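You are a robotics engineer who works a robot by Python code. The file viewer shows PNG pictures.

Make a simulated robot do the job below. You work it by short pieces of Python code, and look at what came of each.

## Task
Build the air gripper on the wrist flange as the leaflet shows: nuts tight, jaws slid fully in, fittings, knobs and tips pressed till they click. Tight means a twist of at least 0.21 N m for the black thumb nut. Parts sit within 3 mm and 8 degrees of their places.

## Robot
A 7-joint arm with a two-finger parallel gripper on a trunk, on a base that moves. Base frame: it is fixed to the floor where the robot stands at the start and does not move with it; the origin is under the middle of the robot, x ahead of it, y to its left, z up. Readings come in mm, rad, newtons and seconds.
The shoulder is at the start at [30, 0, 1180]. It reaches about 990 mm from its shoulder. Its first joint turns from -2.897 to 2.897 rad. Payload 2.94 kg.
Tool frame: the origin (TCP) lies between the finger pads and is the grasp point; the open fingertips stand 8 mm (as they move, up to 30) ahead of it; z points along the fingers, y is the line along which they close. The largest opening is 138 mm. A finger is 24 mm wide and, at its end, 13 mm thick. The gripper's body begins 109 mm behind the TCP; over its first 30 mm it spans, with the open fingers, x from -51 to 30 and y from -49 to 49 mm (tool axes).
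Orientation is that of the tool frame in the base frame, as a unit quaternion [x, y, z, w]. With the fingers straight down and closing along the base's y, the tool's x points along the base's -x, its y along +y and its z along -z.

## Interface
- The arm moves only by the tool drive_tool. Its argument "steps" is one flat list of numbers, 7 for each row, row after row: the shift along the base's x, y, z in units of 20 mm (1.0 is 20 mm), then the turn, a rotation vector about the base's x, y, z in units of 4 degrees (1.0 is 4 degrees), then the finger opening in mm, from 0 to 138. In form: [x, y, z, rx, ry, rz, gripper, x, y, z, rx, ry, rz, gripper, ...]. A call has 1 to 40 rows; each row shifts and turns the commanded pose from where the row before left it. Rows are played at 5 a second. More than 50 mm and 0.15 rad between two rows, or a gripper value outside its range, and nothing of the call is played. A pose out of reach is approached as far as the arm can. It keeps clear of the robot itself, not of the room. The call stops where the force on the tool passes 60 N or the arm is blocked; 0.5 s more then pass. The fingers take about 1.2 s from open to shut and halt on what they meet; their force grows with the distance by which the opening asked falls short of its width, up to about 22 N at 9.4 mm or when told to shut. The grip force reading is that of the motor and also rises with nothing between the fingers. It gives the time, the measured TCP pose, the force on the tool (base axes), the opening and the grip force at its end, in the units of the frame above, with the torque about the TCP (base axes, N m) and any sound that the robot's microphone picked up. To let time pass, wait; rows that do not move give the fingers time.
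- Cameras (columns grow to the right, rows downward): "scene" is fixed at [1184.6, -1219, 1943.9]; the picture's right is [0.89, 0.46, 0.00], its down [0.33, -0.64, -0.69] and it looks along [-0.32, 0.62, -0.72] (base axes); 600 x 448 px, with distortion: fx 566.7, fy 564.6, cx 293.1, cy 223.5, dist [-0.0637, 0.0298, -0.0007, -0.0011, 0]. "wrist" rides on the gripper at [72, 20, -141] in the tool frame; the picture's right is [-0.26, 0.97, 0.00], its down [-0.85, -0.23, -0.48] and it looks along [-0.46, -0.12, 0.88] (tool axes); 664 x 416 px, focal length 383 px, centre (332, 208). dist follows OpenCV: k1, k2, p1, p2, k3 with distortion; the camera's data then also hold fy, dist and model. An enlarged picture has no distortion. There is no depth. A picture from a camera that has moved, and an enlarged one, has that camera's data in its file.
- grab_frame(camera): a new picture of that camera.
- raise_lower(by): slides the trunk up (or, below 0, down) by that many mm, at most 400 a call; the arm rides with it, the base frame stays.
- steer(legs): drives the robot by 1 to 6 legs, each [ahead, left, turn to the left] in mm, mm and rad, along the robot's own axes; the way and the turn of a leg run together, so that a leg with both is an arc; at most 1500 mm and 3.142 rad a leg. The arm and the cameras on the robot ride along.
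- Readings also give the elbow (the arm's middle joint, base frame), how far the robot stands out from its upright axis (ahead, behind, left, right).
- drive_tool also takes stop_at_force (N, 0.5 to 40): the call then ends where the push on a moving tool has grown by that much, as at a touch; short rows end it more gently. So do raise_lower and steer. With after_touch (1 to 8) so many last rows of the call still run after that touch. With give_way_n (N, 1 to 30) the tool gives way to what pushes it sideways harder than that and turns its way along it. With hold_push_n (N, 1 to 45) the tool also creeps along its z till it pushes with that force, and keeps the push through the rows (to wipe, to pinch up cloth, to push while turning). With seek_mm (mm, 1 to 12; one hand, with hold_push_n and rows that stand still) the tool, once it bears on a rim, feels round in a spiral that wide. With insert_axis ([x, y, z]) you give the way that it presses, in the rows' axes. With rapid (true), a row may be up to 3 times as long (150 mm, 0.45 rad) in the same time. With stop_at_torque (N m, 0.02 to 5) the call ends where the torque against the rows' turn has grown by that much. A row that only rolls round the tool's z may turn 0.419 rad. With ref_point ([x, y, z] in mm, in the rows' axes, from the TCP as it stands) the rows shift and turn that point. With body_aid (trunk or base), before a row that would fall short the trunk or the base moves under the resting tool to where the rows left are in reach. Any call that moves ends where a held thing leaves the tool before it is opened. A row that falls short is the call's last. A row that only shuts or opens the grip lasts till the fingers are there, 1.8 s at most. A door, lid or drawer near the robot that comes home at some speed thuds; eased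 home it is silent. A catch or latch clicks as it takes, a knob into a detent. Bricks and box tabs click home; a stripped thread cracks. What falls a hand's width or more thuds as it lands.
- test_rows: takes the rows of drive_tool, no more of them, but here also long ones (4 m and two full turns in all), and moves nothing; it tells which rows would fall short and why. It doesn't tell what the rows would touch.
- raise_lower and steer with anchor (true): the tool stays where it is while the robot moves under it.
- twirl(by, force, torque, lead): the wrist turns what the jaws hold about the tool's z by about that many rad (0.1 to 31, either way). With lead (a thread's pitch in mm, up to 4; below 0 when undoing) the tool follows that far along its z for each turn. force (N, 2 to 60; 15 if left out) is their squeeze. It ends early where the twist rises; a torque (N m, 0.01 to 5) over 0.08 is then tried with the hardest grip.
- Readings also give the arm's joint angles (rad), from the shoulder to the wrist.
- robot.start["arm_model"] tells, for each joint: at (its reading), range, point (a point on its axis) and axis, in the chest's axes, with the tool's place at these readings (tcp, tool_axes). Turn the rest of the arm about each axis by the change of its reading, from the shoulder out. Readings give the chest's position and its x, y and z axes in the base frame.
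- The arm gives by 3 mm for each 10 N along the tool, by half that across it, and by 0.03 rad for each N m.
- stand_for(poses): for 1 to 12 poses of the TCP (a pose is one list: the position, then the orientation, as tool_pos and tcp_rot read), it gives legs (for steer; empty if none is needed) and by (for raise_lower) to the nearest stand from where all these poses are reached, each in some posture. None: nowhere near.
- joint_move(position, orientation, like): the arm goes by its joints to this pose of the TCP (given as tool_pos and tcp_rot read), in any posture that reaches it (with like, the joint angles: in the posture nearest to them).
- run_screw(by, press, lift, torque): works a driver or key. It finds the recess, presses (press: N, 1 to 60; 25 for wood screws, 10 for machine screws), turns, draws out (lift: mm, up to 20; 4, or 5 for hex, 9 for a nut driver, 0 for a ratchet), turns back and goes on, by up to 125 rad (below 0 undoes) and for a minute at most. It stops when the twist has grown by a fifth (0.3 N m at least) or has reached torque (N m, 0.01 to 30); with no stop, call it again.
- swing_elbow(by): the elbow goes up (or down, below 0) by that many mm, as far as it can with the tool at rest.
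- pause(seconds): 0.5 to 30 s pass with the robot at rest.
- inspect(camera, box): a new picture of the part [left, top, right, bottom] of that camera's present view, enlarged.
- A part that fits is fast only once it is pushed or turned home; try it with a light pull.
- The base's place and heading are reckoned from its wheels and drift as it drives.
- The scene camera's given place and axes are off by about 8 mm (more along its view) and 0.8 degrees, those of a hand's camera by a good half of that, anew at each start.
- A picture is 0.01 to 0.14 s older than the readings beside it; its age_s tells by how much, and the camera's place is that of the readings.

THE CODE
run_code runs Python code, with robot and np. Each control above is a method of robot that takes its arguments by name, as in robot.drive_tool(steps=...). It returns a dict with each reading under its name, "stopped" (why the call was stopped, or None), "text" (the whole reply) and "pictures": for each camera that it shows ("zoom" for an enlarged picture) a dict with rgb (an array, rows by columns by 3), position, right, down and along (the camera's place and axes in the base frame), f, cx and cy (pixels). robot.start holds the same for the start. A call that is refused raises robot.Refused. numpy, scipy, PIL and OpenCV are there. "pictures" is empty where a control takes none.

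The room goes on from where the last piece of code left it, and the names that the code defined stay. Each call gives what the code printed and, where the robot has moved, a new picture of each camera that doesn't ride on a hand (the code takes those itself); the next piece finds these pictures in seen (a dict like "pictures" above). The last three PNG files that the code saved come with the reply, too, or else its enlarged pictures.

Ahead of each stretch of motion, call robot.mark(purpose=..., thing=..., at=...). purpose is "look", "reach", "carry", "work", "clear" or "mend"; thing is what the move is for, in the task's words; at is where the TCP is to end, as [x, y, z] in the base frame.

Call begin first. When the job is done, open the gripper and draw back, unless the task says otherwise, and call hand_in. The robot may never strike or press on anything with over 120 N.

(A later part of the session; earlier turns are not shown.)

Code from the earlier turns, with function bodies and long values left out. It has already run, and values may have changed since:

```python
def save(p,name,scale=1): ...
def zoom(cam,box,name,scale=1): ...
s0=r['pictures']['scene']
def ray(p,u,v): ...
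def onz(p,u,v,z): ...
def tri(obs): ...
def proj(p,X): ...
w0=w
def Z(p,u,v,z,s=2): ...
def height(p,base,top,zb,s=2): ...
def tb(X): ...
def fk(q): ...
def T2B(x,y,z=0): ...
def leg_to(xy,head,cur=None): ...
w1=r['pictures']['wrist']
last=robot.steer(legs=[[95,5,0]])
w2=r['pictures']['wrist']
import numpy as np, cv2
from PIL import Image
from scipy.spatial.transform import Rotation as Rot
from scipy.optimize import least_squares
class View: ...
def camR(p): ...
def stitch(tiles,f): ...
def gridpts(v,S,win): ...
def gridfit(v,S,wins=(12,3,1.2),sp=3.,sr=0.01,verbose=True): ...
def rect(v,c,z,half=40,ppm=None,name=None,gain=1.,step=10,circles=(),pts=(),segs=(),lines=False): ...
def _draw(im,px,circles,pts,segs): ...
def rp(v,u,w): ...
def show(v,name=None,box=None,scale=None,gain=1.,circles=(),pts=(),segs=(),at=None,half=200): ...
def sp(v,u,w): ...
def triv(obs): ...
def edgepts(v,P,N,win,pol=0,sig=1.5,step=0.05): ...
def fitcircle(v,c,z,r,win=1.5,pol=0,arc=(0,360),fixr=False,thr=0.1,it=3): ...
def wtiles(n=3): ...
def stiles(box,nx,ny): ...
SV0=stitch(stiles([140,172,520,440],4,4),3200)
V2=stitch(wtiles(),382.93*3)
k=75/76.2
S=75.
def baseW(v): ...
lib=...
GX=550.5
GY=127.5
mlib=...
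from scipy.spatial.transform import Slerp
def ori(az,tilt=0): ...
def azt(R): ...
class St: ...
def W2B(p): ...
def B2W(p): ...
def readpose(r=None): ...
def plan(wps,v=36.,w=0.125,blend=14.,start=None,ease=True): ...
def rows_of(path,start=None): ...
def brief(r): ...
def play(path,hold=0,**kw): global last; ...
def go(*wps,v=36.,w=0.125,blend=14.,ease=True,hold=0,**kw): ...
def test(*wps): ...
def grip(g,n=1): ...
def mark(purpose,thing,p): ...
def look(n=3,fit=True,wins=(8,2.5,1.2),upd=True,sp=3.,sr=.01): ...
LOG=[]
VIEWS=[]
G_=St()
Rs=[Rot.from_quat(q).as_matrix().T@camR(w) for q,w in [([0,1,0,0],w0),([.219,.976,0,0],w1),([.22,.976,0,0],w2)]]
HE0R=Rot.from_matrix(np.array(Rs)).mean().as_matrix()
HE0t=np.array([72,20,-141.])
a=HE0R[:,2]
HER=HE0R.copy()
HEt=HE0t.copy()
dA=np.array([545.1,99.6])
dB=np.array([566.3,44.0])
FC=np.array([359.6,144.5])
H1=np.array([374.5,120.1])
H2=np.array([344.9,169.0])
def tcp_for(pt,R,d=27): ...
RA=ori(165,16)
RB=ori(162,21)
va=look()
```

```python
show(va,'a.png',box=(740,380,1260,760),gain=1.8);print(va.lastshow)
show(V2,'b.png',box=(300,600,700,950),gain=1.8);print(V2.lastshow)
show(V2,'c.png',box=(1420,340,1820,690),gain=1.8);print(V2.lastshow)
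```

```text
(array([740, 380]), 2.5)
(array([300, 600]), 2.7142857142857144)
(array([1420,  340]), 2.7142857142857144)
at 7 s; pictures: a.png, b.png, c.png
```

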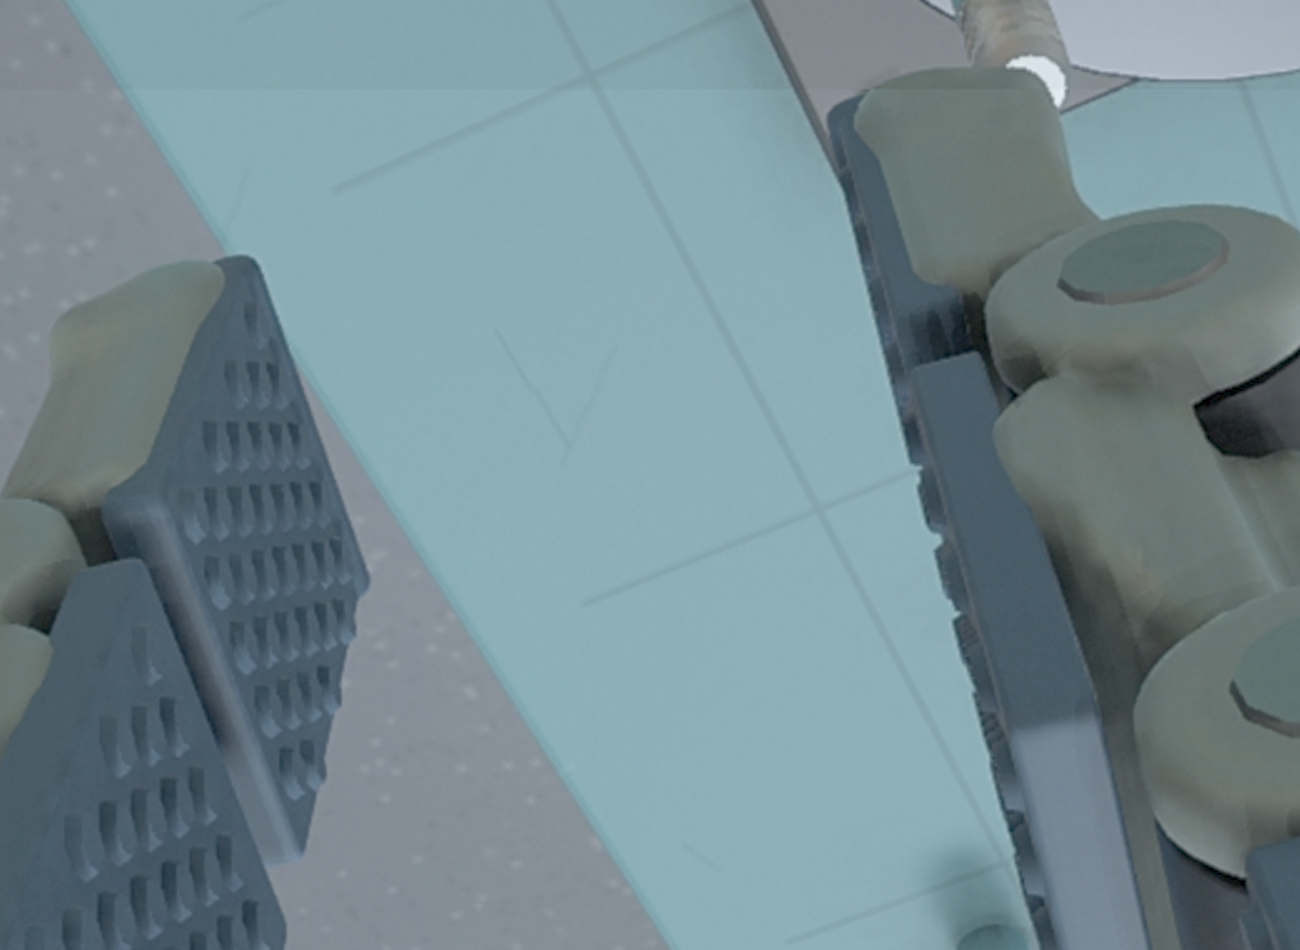

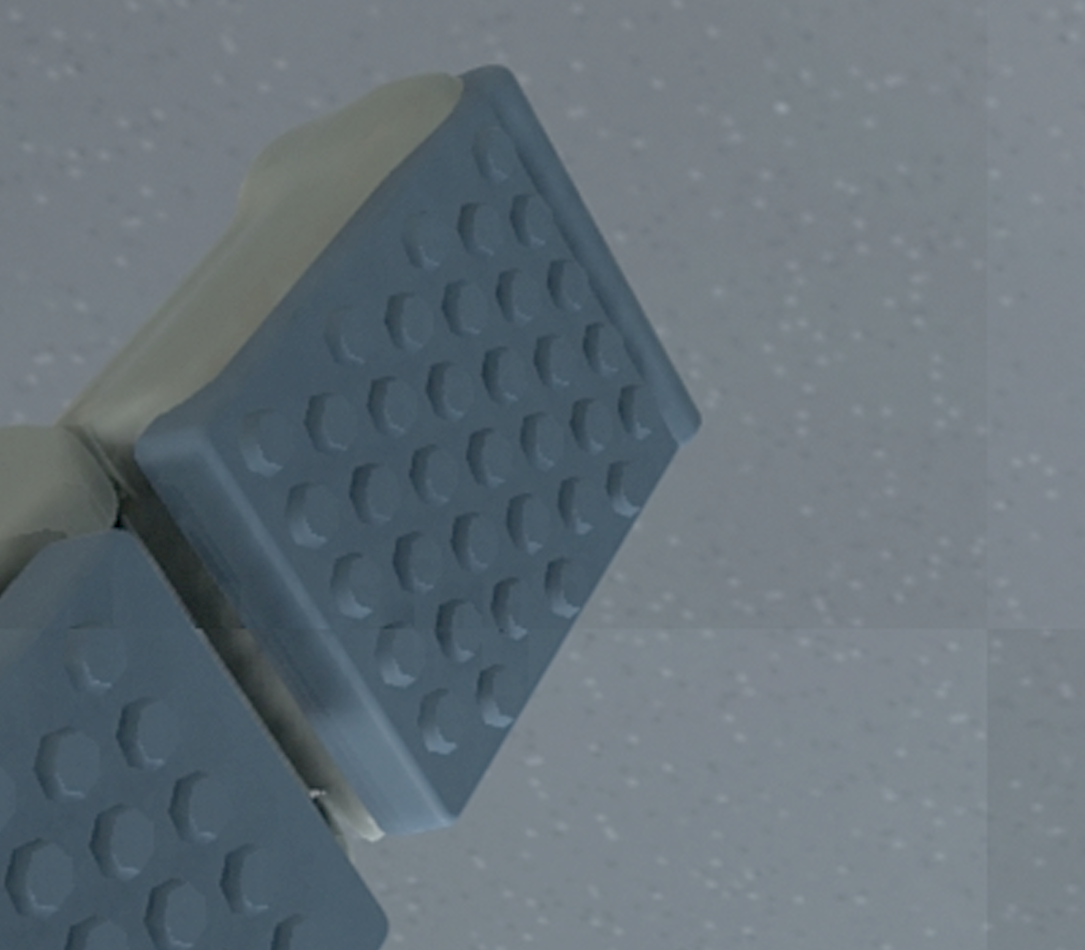

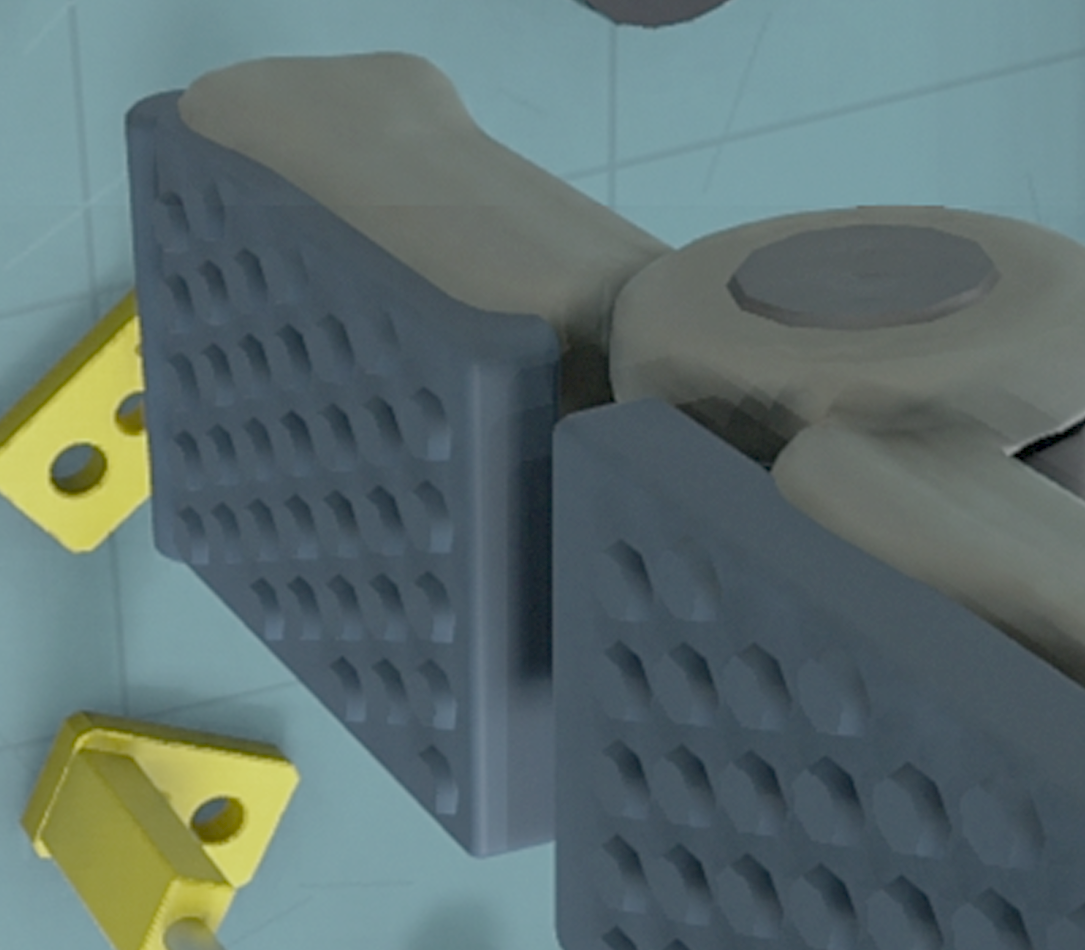

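```python
def pxs(box,s,pts): return [np.array(box)+np.array(p)/s for p in pts]
FO=[]  # (opening, side, xsign, tip/back, dir)
for (op,side,box,s,v,pp) in [(138,-1,(300,600),2.714286,V2,[(512,62),(704,428),(205,430),(455,822)]),(138,1,(1420,340),2.714286,V2,[(124,105),(155,555),(470,360),(475,858)]),(36,-1,(740,380),2.5,va,[(256,253),(372,588),(157,503),(302,858)]),(36,1,(740,380),2.5,va,[(826,108)])]:
    for (xs,back),uv in zip([(1,0),(-1,0),(1,1),(-1,1)],pxs(box,s,pp)): FO.append((op,side,xs,back,v.dirs(uv)))
def fres(t,R,w,L,z36,dy,z138=8):
    e=[]
    for op,side,xs,back,d in FO:
        X=np.array([xs*w,side*(op/2+dy),(z138 if op==138 else z36)-back*L]);c=(X-t)@R
        e+=list((c[:2]/c[2]-d[:2])*c[2])
    return np.array(e)
def f(x): return np.r_[fres(x[:3],Rot.from_rotvec(x[3:6]).as_matrix()@HE0R,*x[6:10])/0.25,x[3:6]/0.008,x[9]/0.3]
s=least_squares(f,np.r_[HE0t,0,0,0,12,25,30,0]);print(s.x.round(4),s.fun.round(1),np.sqrt(np.diag(np.linalg.inv(s.jac.T@s.jac))).round(4))
for v in VIEWS:
    R=v.Rb@v.R.T; print(Rot.from_matrix(R@G_.R.T).as_rotvec()*1e3)
```

```text
[  67.2848   22.5464 -137.9397    0.0032    0.0096   -0.0001   11.7531   33.9053   29.6437    0.4592] [-0.7  0.5 -0.9 -2.  -1.  -0.1 -0.5  1.6  0.9 -0.3  1.8 -2.6 -3.3 -1.  -1.6  2.7 -0.7  1.5 -1.  -1.1  2.9 -1.5  2.5  1.7  1.5  0.6  0.4  1.2 -0.   1.5] [0.5663 0.729  0.6688 0.0038 0.0042 0.0023 0.084  0.3201 0.4073 0.1642]
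[-2.15294475 10.04469037  0.        ]
[ 1.90191744  9.89559243 -1.86566579]
at 7 s; pictures: none, as the robot has not moved
```

```python
def fres2(t,R,x):
    w,wb,L,z36,dy,dyb=x;e=[]
    for op,side,xs,back,d in FO:
        X=np.array([xs*(wb if back else w),side*(op/2+(dyb if back else dy)),(8 if op==138 else z36)-back*L]);c=(X-t)@R
        e+=list((c[:2]/c[2]-d[:2])*c[2]*(0.4 if back else 1))
    return np.array(e)
Rfix=Rot.from_rotvec([-0.003,-0.0095,0]).as_matrix()@HE0R
s=least_squares(lambda x:np.r_[fres2(x[:3],Rot.from_rotvec([0,0,x[9]]).as_matrix()@Rfix,x[3:9])/.25,x[7]/.3,x[8]/1,x[9]/.008],np.r_[HE0t,12,12,33,30,0,0,0]);print(s.x.round(4),s.fun.round(1))
HER=Rot.from_rotvec([0,0,s.x[9]]).as_matrix()@Rfix;HEt=s.x[:3].copy()
def retcp(v): v.Rt=v.R@HER.T;v.p=v.t-v.Rt@HEt/G_.k
def readW(v):
    Rt=v.Rb@HE0R.T;return v.tb-Rt@HE0t,Rt
def refit_stand(vs):
    for v in vs: retcp(v)
    def f(x):
        R=Rot.from_euler('z',x[3]).as_matrix();e=[]
        for v in vs:
            pb,Rb=readW(v);e+=list((R@(v.p*G_.k)+x[:3]-pb)/1.)+list(Rot.from_matrix(R@v.Rt@Rb.T).as_rotvec()/0.003)
        return np.array(e)
    s=least_squares(f,np.r_[G_.t,np.arctan2(G_.R[1,0],G_.R[0,0])]);G_.t=s.x[:3];G_.R=Rot.from_euler('z',s.x[3]).as_matrix();print('stand',s.x.round(4));print(s.fun.reshape(-1,6).round(1))
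refit_stand([V2,va]);G_.p,G_.Rt=va.p.copy(),va.Rt.copy();print(G_.p,azt(G_.Rt))
go((tcp_for([*(dA+[-70,8]),165],RA),RA,34),(tcp_for([*dA,16],RA,29)-RA[:,2]*45,RA,34),blend=30)
vb=look(); show(vb,'w.png',circles=[(*dA,25,5.7),(*dB,25,5.7)])
refit_stand([V2,va,vb])
```

```text
[  70.2722   21.2311 -136.4358   12.1175   11.5822   32.1876   29.1448    0.0224    1.3736   -0.0039] [-0.9  0.2  0.8 -0.4 -0.1  0.3 -0.1 -0.1  0.1  0.2  0.2 -0.1 -0.3 -0.1 -0.1  0.2 -0.3  0.2  0.3 -0.1  0.6 -0.1  0.1  0.2 -0.3  0.   0.1  1.4 -0.5]
stand [ 347.4219 -449.3248  854.6383   -0.4431]
[[ 4.4  0.4 -1.1  1.2 -0.1  0.3]
 [-4.4 -0.4  1.1  0.6 -0.3  0.8]]
[332.1151393   78.67163769 210.02614946] [169.72   7.89   0.01]
t 10.2 read [529.9 106.3  86.4] [165.36  15.82  -0.11] F [ 0.1 -0.3 -0.3] M [-0.01  0.02  0.02] open 34.6 gf 0.0 q [-2.501, -1.204, -2.217, 1.045, -1.037, 1.011, 0.489] elb [119.  92. 434.] stop: None {"joints allow a turn about the tool's z of": [2.618, -3.491]}
grid n=291/299 lines x[-1, 0, 1, 2] y[-1, 0, 1, 2] rms 0.04 shift [-6.22 -3.3   2.08] rot(mrad) [ 1.5 -0.4  2. ] sd [0.04 0.07 0.06]
vision tcp [523.15 104.72  89.08] [165.3   15.92   0.08]  minus est [-2.25 -0.16  1.94] [1.7 0.9 5.2]
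stand [ 349.6506 -449.4043  853.9565   -0.4427]
[[ 6.6  0.3 -1.8  1.2 -0.1  0.4]
 [-2.1 -0.3  0.4  0.6 -0.3  0.9]
 [-4.5  0.1  1.4  0.4 -0.3  0.8]]
at 10 s; pictures: scene, w.png
```

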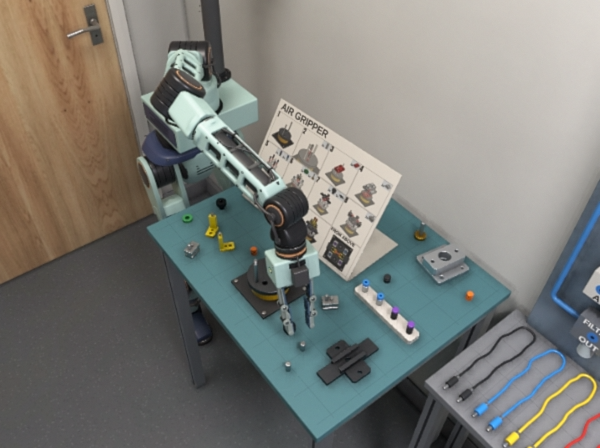

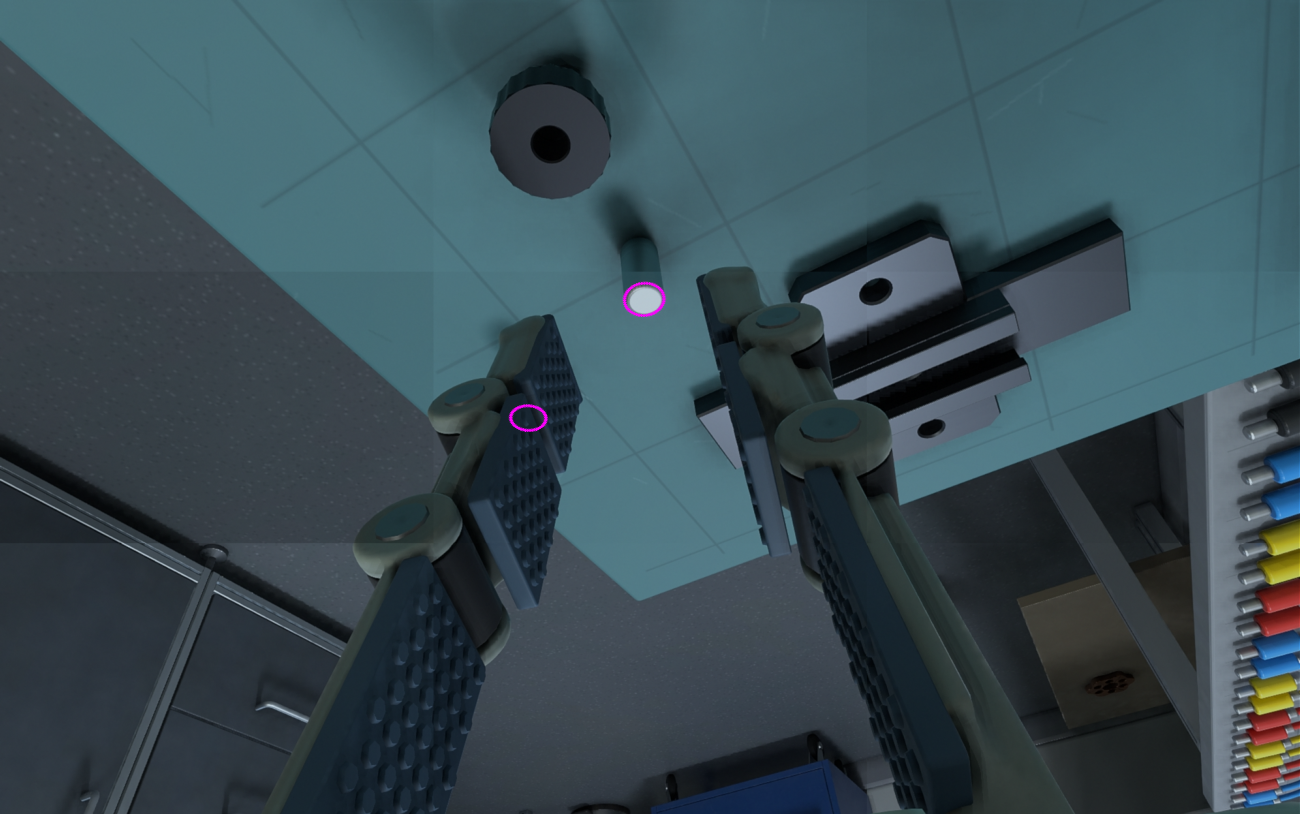

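```python
def f(x):
    R=Rot.from_euler('z',x[3]).as_matrix();e=[]
    for v in (V2,va,vb):
        pb,Rb=readW(v);e+=list((R@(v.t*x[4]-v.Rt@HEt)+x[:3]-pb)/1.)+list(Rot.from_matrix(R@v.Rt@Rb.T).as_rotvec()/0.003)
    return np.array(e)
s=least_squares(f,np.r_[G_.t,-.44,1]);print(s.x,s.fun.round(1))
def rescale(k):
    global S,GX,GY,dA,dB,FC,H1,H2
    S*=k;GX*=k;GY*=k;dA,dB,FC,H1,H2=[x*k for x in (dA,dB,FC,H1,H2)]
    for v in VIEWS+[SV0]: v.t=v.t*k
rescale(1.02); refit_stand([V2,va,vb]);G_.p,G_.Rt=vb.p.copy(),vb.Rt.copy();print(S,G_.p,azt(G_.Rt))
def tricircle(vs,c,z,r,**kw):
    for it in range(3):
        obs=[];rr=[]
        for v in vs:
            o=fitcircle(v,c,z,r,**kw)
            if o is None: continue
            obs.append((v,v.proj(o[0][:3])));rr.append((round(o[0][3],2),o[1]))
        X,e=triv(obs);c=X[:2];z=X[2]
    print(X.round(2),e,rr);return X
h1=tricircle([SV0,V2,va],H1,50.2,7);h2=tricircle([SV0,V2,va],H2,50.2,7)
fc=tricircle([SV0,V2,va],FC,50.2,54.3)
da=tricircle([SV0,vb],dA,25.5,4.8,pol=-1);db=tricircle([SV0,va],dB,25.5,4.8,pol=-1)
nb=tricircle([SV0,vb],(500,107),29,14.5)
rect(vb,dA,25.5,25,name='a.png',step=5);rect(va,FC,50.2,60,name='b.png',gain=1.6)
```

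```text
[ 345.71927908 -449.21706344  847.75136528   -0.44303409    1.01901417] [ 0.7  1.1  0.4  1.2 -0.1  0.3 -0.8 -0.3  0.6  0.6 -0.3  0.8  0.1 -0.8 -1.   0.4 -0.3  0.7]
stand [ 345.5154 -449.2073  847.4296   -0.4431]
[[ 0.4  1.1  0.6  1.2 -0.1  0.3]
 [-0.8 -0.3  0.6  0.6 -0.3  0.8]
 [ 0.3 -0.8 -1.1  0.4 -0.3  0.7]]
76.5 [531.68795095 107.7584466   93.09563447] [165.3   15.92   0.08]
[382.45 122.44  49.92] [0.27, 0.31, 0.21] [(np.float64(6.33), 88), (np.float64(6.77), 85), (np.float64(7.04), 120)]
[352.21 172.68  49.98] [0.28, 0.25, 0.15] [(np.float64(6.19), 71), (np.float64(6.92), 102), (np.float64(7.11), 120)]
[366.98 147.57  50.22] [0.03, 0.04, 0.05] [(np.float64(54.4), 79), (np.float64(54.38), 86), (np.float64(54.4), 95)]
[556.34 101.64  25.64] [0.24, 0.24] [(np.float64(5.21), 104), (np.float64(4.84), 103)]
[577.85  44.88  25.5 ] [0.08, 0.08] [(np.float64(5.21), 101), (np.float64(5.06), 86)]
[502.1  105.31  26.99] [0.06, 0.06] [(np.float64(14.51), 105), (np.float64(14.58), 107)]
at 10 s; pictures: a.png, b.png
```

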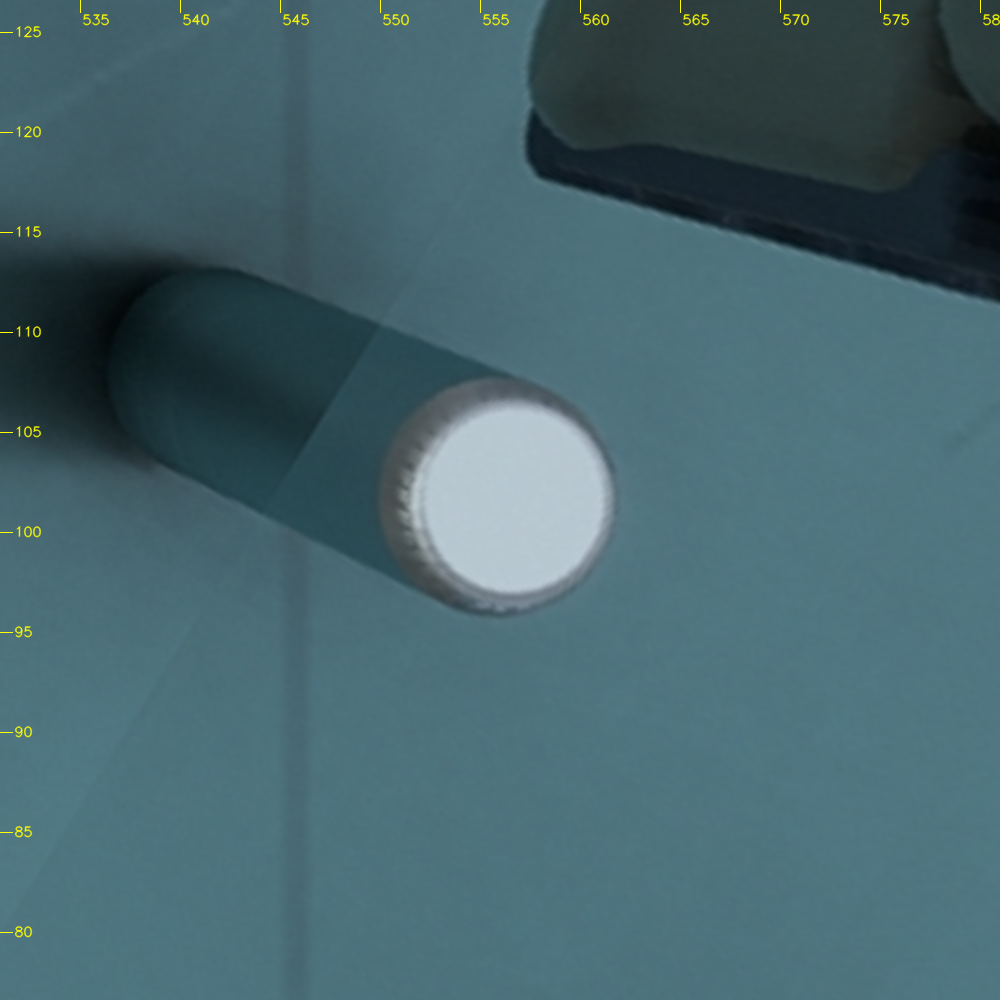

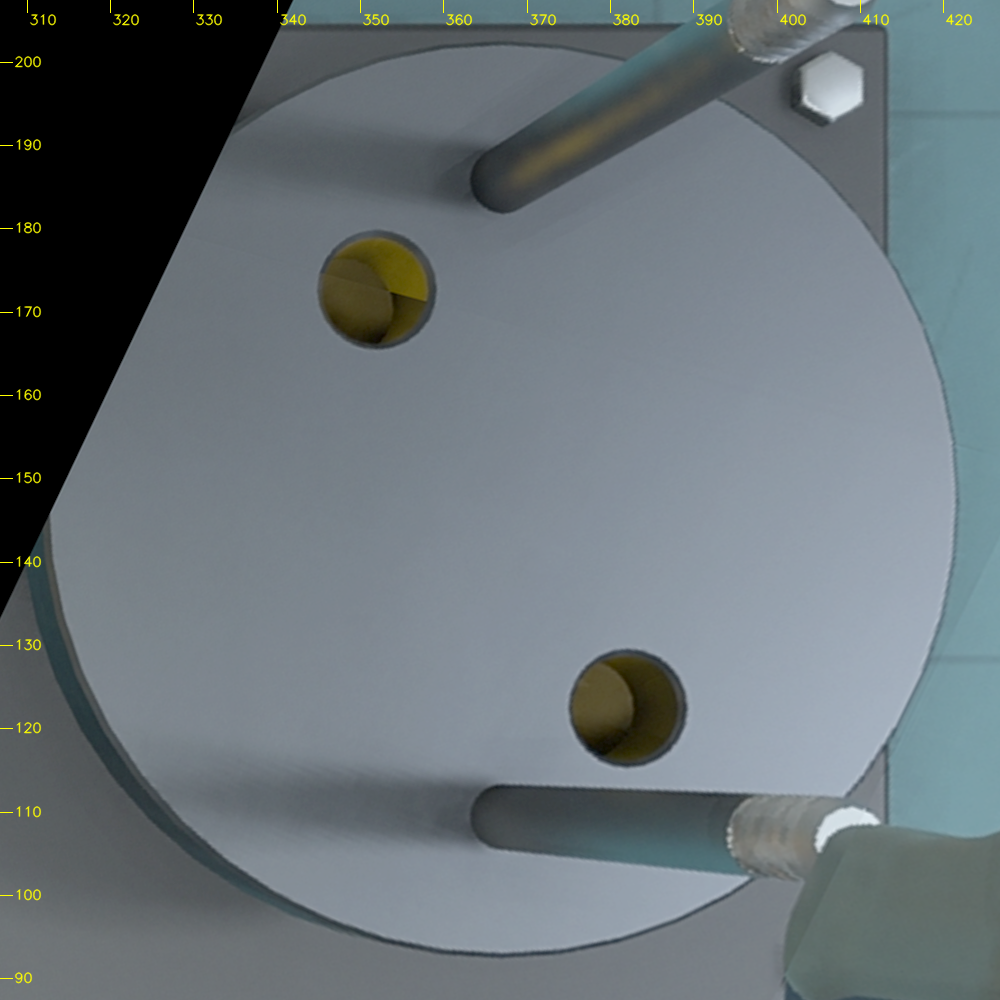

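```python
FC=np.array([367.0,147.55]);ZF=50.1;H1=np.array([382.1,122.45]);H2=np.array([352.0,172.65]);dA=np.array([556.45,101.65]);dB=np.array([577.85,44.88])
pg=tcp_for([*dA,16.5],RA,26.5)
go((pg,RA,28),v=22)
vc=look(); show(vc,'a.png',at=[*dA,20],half=220,circles=[(*dA,25.6,5),(*dA,0,6)],gain=1.3)
print(pg)
```

```text
t 11.8 read [547.2 102.7  43. ] [164.69  16.23  -0.11] F [-0.3 -1.2  0.2] M [-0.   -0.01 -0.01] open 29.2 gf 0.1 q [-2.553, -1.318, -2.243, 0.929, -1.068, 0.977, 0.466] elb [137. 103. 399.] stop: None {"joints allow a turn about the tool's z of": [2.618, -3.491]}
grid n=216/230 lines x[-1, 0, 1, 2] y[-1, 0, 1] rms 0.05 shift [ 1.52 -0.23 -0.52] rot(mrad) [0.6 1.2 1.8] sd [0.03 0.06 0.05]
vision tcp [548.34 102.79  42.78] [164.83  16.16  -0.04]  minus est [-1.06 -0.75  0.81] [-1.5 -2.5 -3. ]
[549.39450112 103.54051523  41.97343494]
at 12 s; pictures: scene, a.png
```

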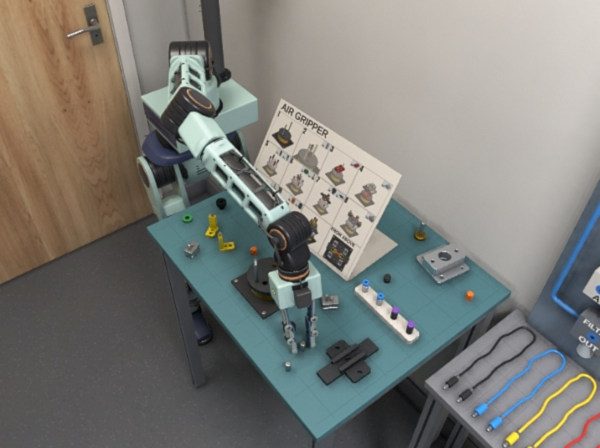

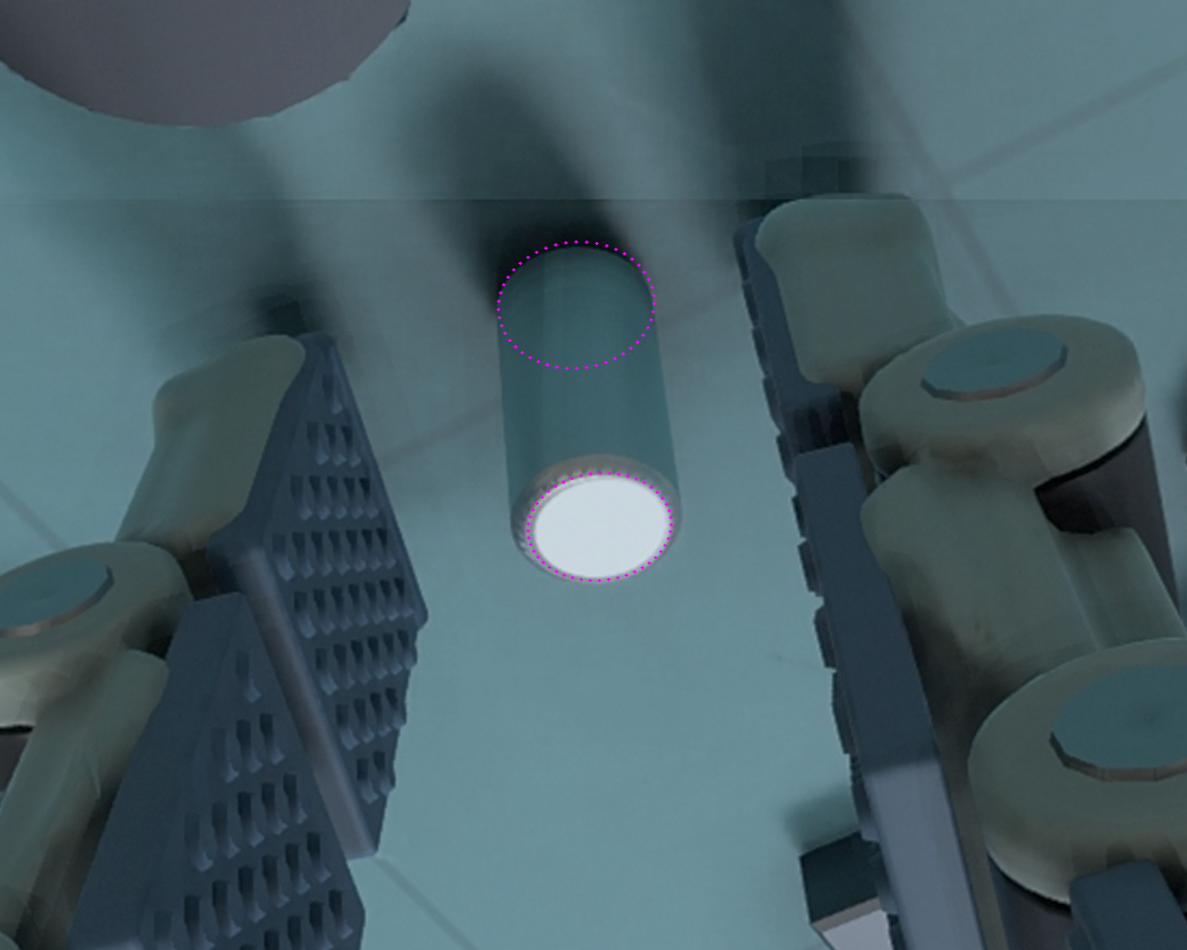

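```python
play([(pg,RA,22),(pg,RA,18),(pg,RA,0)])
vd=look(); show(vd,'a.png',at=[*dA,20],half=220,circles=[(*dA,25.6,5),(*dA,0,6)],gain=1.3);print(vd.lastshow)
```

```text
t 12.6 read [549.  102.1  41.9] [164.69  16.23  -0.11] F [-0.4  1.   1. ] M [-0.04  0.04  0.02] open 11.2 gf 22.1 q [-2.557, -1.321, -2.243, 0.923, -1.07, 0.977, 0.464] elb [136. 107. 402.] stop: None {'mean force': [0.29, -0.08, 0.12], "joints allow a turn about the tool's z of": [2.618, -3.491]}
grid n=208/215 lines x[-1, 0, 1, 2] y[-1, 0, 1] rms 0.05 shift [ 1.19 -0.06 -1.23] rot(mrad) [ 2.4 -0.6  2.1] sd [0.03 0.06 0.05]
vision tcp [549.2  103.71  41.89] [164.83  16.17  -0.05]  minus est [-0.2   0.17 -0.08] [-1.6 -2.6 -3. ]
(array([701.80288552, 326.08537027]), np.float64(2.159090909090909))
at 13 s; pictures: scene, a.png
```

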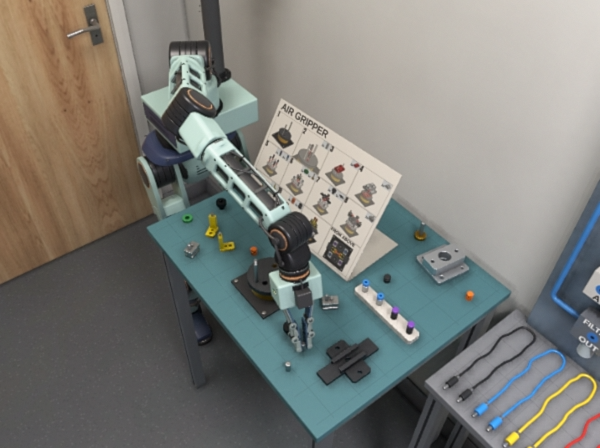

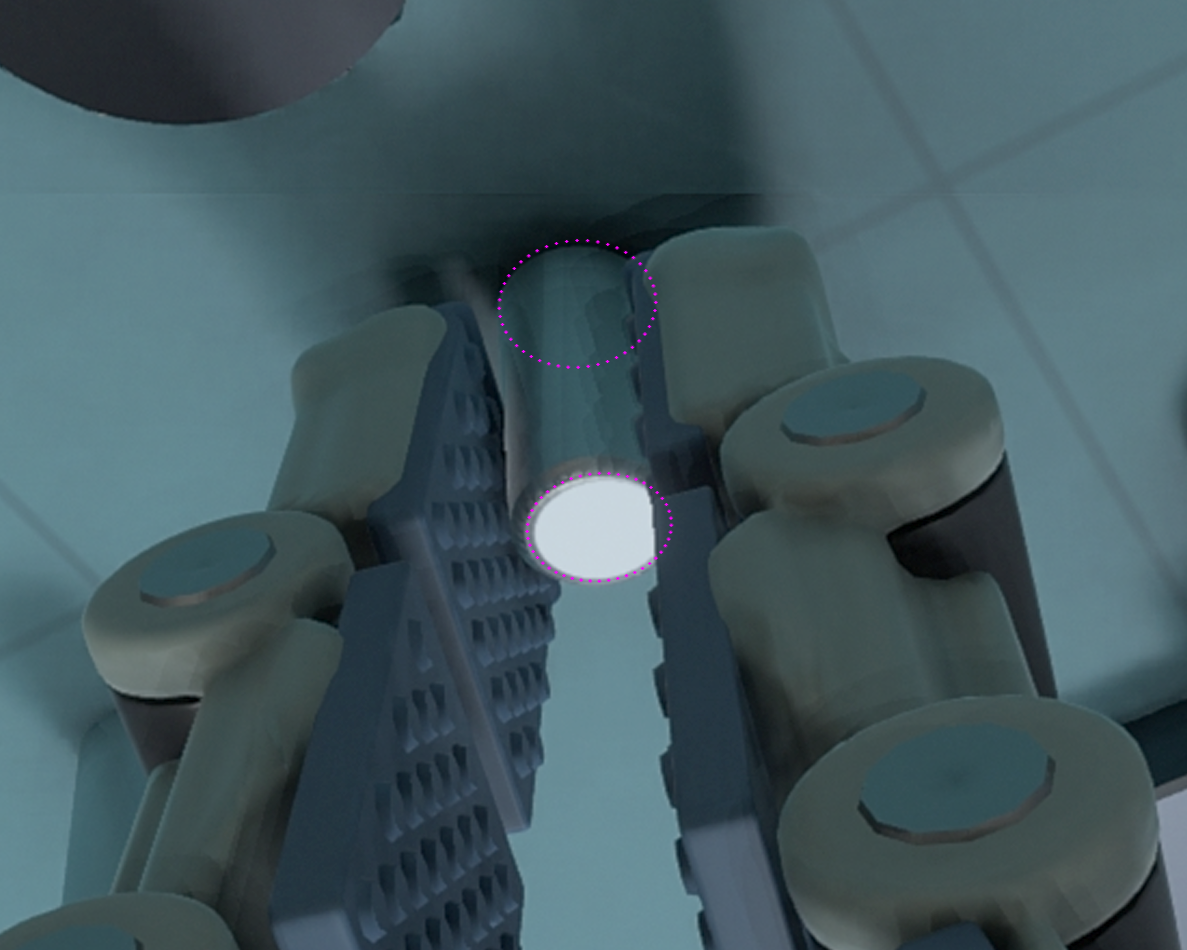

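```python
def tipz(v,uv,x=12.1):
    d=HER@v.dirs(uv);return HEt+d*(x-HEt[0])/d[0]
print('tip',tipz(vd,sp(vd,468,301)))
def Rz(a): return Rot.from_euler('z',a,degrees=True).as_matrix()
def hold(v,pos,yaw=0,R=None):
    R=Rz(yaw) if R is None else R
    G_.hp=v.Rt.T@(np.array(pos,float)-v.p);G_.hR=v.Rt.T@R;print('held at',G_.hp.round(2))
def put(pos,yaw=0,g=None,R=None):
    Rt=(Rz(yaw) if R is None else R)@G_.hR.T;return (np.array(pos,float)-Rt@G_.hp,Rt,g)
def heldW(v=None):
    p,R=(v.p,v.Rt) if v else (G_.p,G_.Rt);return p+R@G_.hp,R@G_.hR
def hcirc(v,loc,r):
    p,R=heldW(v);X=p+R@np.array(loc,float);return (*X,r)
hold(vd,[*dA,0])
mark('carry','dowel pin',put([*H1,ZF-13],-123)[0])
go(put([*dA,35],0),put([530,115,80],-25),put([440,150,88],-115),put([*(H1+[6,5]),72],-123),put([*H1,ZF+6],-123),blend=16)
ve=look(); show(ve,'a.png',at=[*H1,55],half=220,circles=[hcirc(ve,[0,0,25.6],5),hcirc(ve,[0,0,1],6),(*H1,ZF,7.05)],gain=1.5);print(heldW(ve)[0]-[*H1,ZF])
show(ve,'w.png')
```

```text
tip [12.1        -5.63021647 27.62080211]
held at [ 4.42 -0.06 42.33]
t 17.7 read [387.  128.2  99.5] [41.99 16.03 -0.02] F [-0.3  0.2 -1.1] M [-0.04 -0.03 -0.04] open 11.2 gf 22.2 q [-2.498, -1.155, -2.166, 1.21, -1.047, 1.485, 2.756] elb [115.  98. 457.] stop: None {"joints allow a turn about the tool's z of": [0.349, -5.76]}
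grid n=311/325 lines x[-7, -6, -5, -4, -3, -2, -1] y[-1, 0, 1, 2] rms 0.07 shift [ 0.88  0.94 -0.37] rot(mrad) [-1.4 -1.   0.9] sd [0.03 0.08 0.04]
vision tcp [388.73 129.63  98.8 ] [42.05 15.97  0.16]  minus est [0.95 2.22 0.81] [-0.4 -5.1  3.8]
[1.17804214 2.17772843 6.78004678]
at 18 s; pictures: scene, a.png, w.png
```

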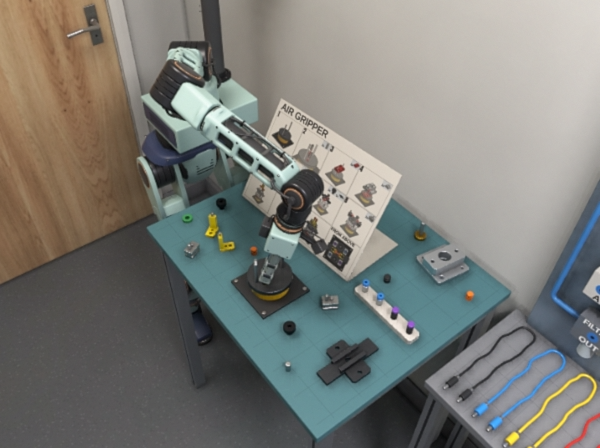

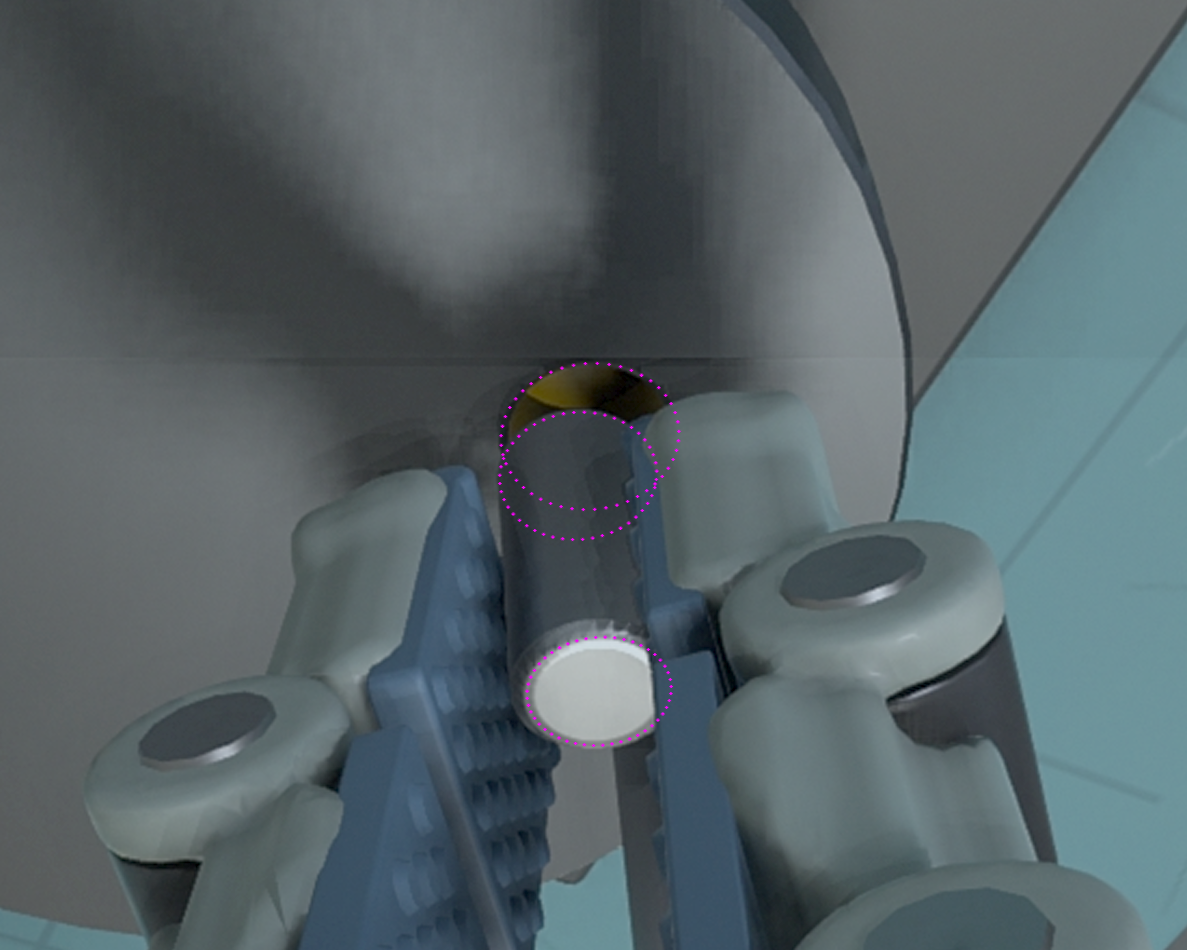

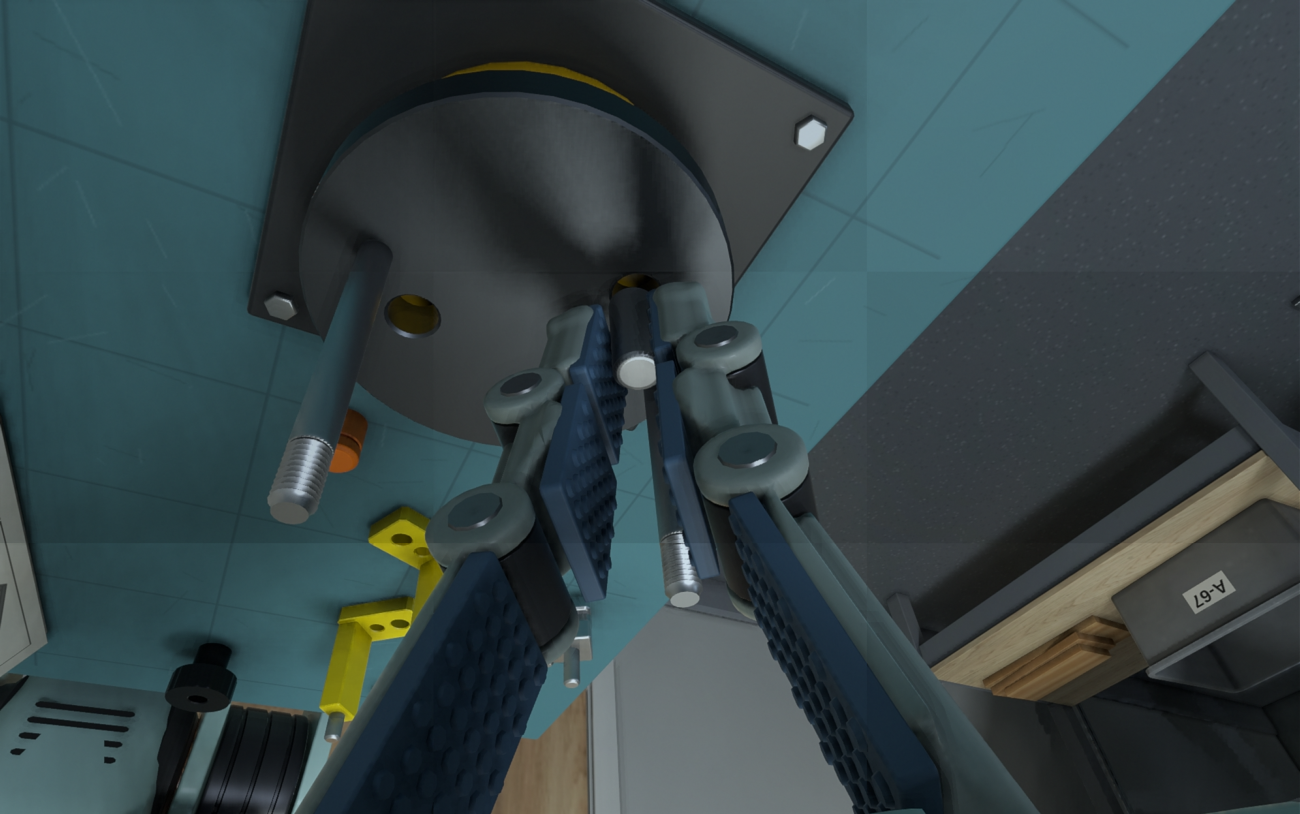

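```python
def down(pos,yaw,zs,g=None,R=None):
    return [(put([*pos[:2],z],yaw,R=R)[0],put([*pos[:2],z],yaw,R=R)[1],G_.g if g is None else g) for z in zs]
play(down(H1,-123,ZF+np.array([4.5,2.5,1,0,-1.5,-3,-6,-9,-11.5,-12.5])),stop_at_force=8)
vf=look(); show(vf,'a.png',at=[*H1,55],half=220,circles=[hcirc(vf,[0,0,25.6],5),(*H1,ZF,7.05)],gain=1.5);print(heldW(vf)[0]-[*H1,ZF])
```

```text
t 19.9 read [386.1 125.3  83.2] [41.47 15.97 -0.29] F [-1.3  0.4  6.6] M [ 0.   -0.05 -0.02] open 11.2 gf 21.5 q [-2.499, -1.183, -2.178, 1.199, -1.056, 1.468, 2.759] elb [117.  98. 450.] stop: None {"joints allow a turn about the tool's z of": [0.349, -5.76]}
grid n=235/245 lines x[-7, -6, -5, -4, -3, -2, -1] y[-1, 0, 1] rms 0.06 shift [ 0.85  1.16 -1.06] rot(mrad) [-0.2 -1.9  1.2] sd [0.03 0.08 0.05]
vision tcp [388.05 126.8   82.52] [41.54 16.02 -0.14]  minus est [ 0.27 -0.61  3.03] [ 2.9 -0.9 -5.1]
[ 0.28212014 -0.45536545 -9.49219259]
at 20 s; pictures: scene, a.png
```

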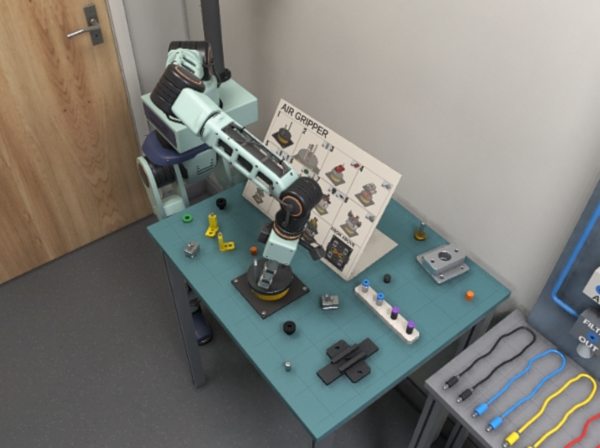

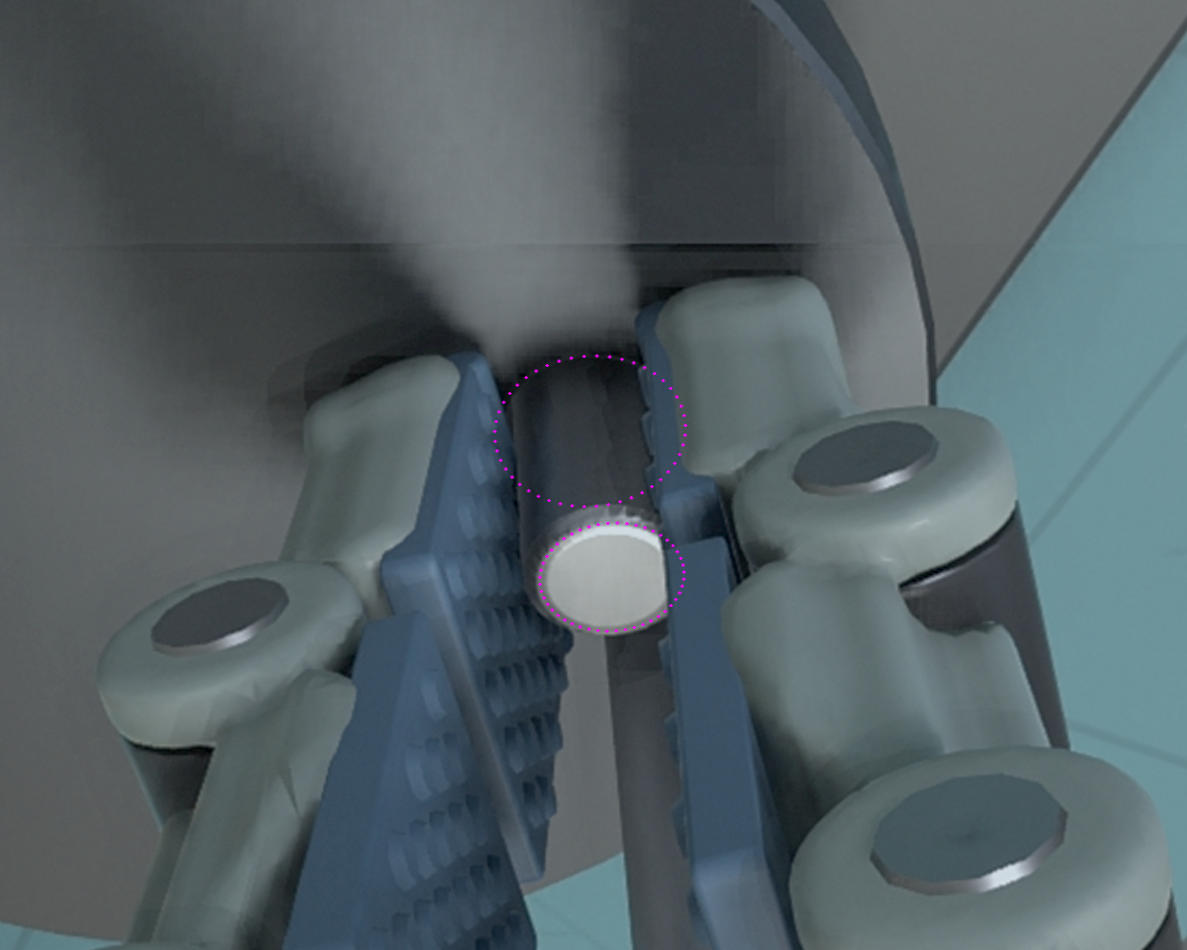

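```python
print(va.t,ve.t)
ims=[rect(va,H1,ZF-d,12,20,step=5,gain=1.6,circles=[(*H1,ZF-d,6.3)]) for d in (10,12)]+[rect(ve,H2,ZF-d,12,20,step=5,gain=1.6,circles=[(*H2,ZF-d,6.3)]) for d in (10,12)]
Image.fromarray(np.vstack([np.hstack(ims[:2]),np.hstack(ims[2:])])).save('a.png')
def scene(c,z=50,half=50,name=None,**kw):
    X=np.array([*c[:2],z]);pb=SV0.tb+SV0.Rb@SV0.R.T@(X-SV0.t);u,w_=proj(s0,pb)
    h=max(37.4,half*566/np.linalg.norm(X-SV0.t))
    p=robot.inspect(camera='scene',box=[u-h*1.34,w_-h,u+h*1.34,w_+h])['pictures']['zoom']
    v=View(p['rgb'],p['f'],p['cx']-.5,p['cy']-.5,SV0.Rb,SV0.tb);v.R=SV0.R;v.t=SV0.t
    if name: show(v,name,at=X,half=half*v.f/np.linalg.norm(X-SV0.t),**kw)
    return v
sv=scene(H1,55,35,'s.png',circles=[(*H1,ZF,7.05)],gain=1.4)
```

```text
[253.95600322 117.5985582  342.23777458] [480.77842494 184.48492059 210.69128075]
at 20 s; pictures: a.png, s.png
```

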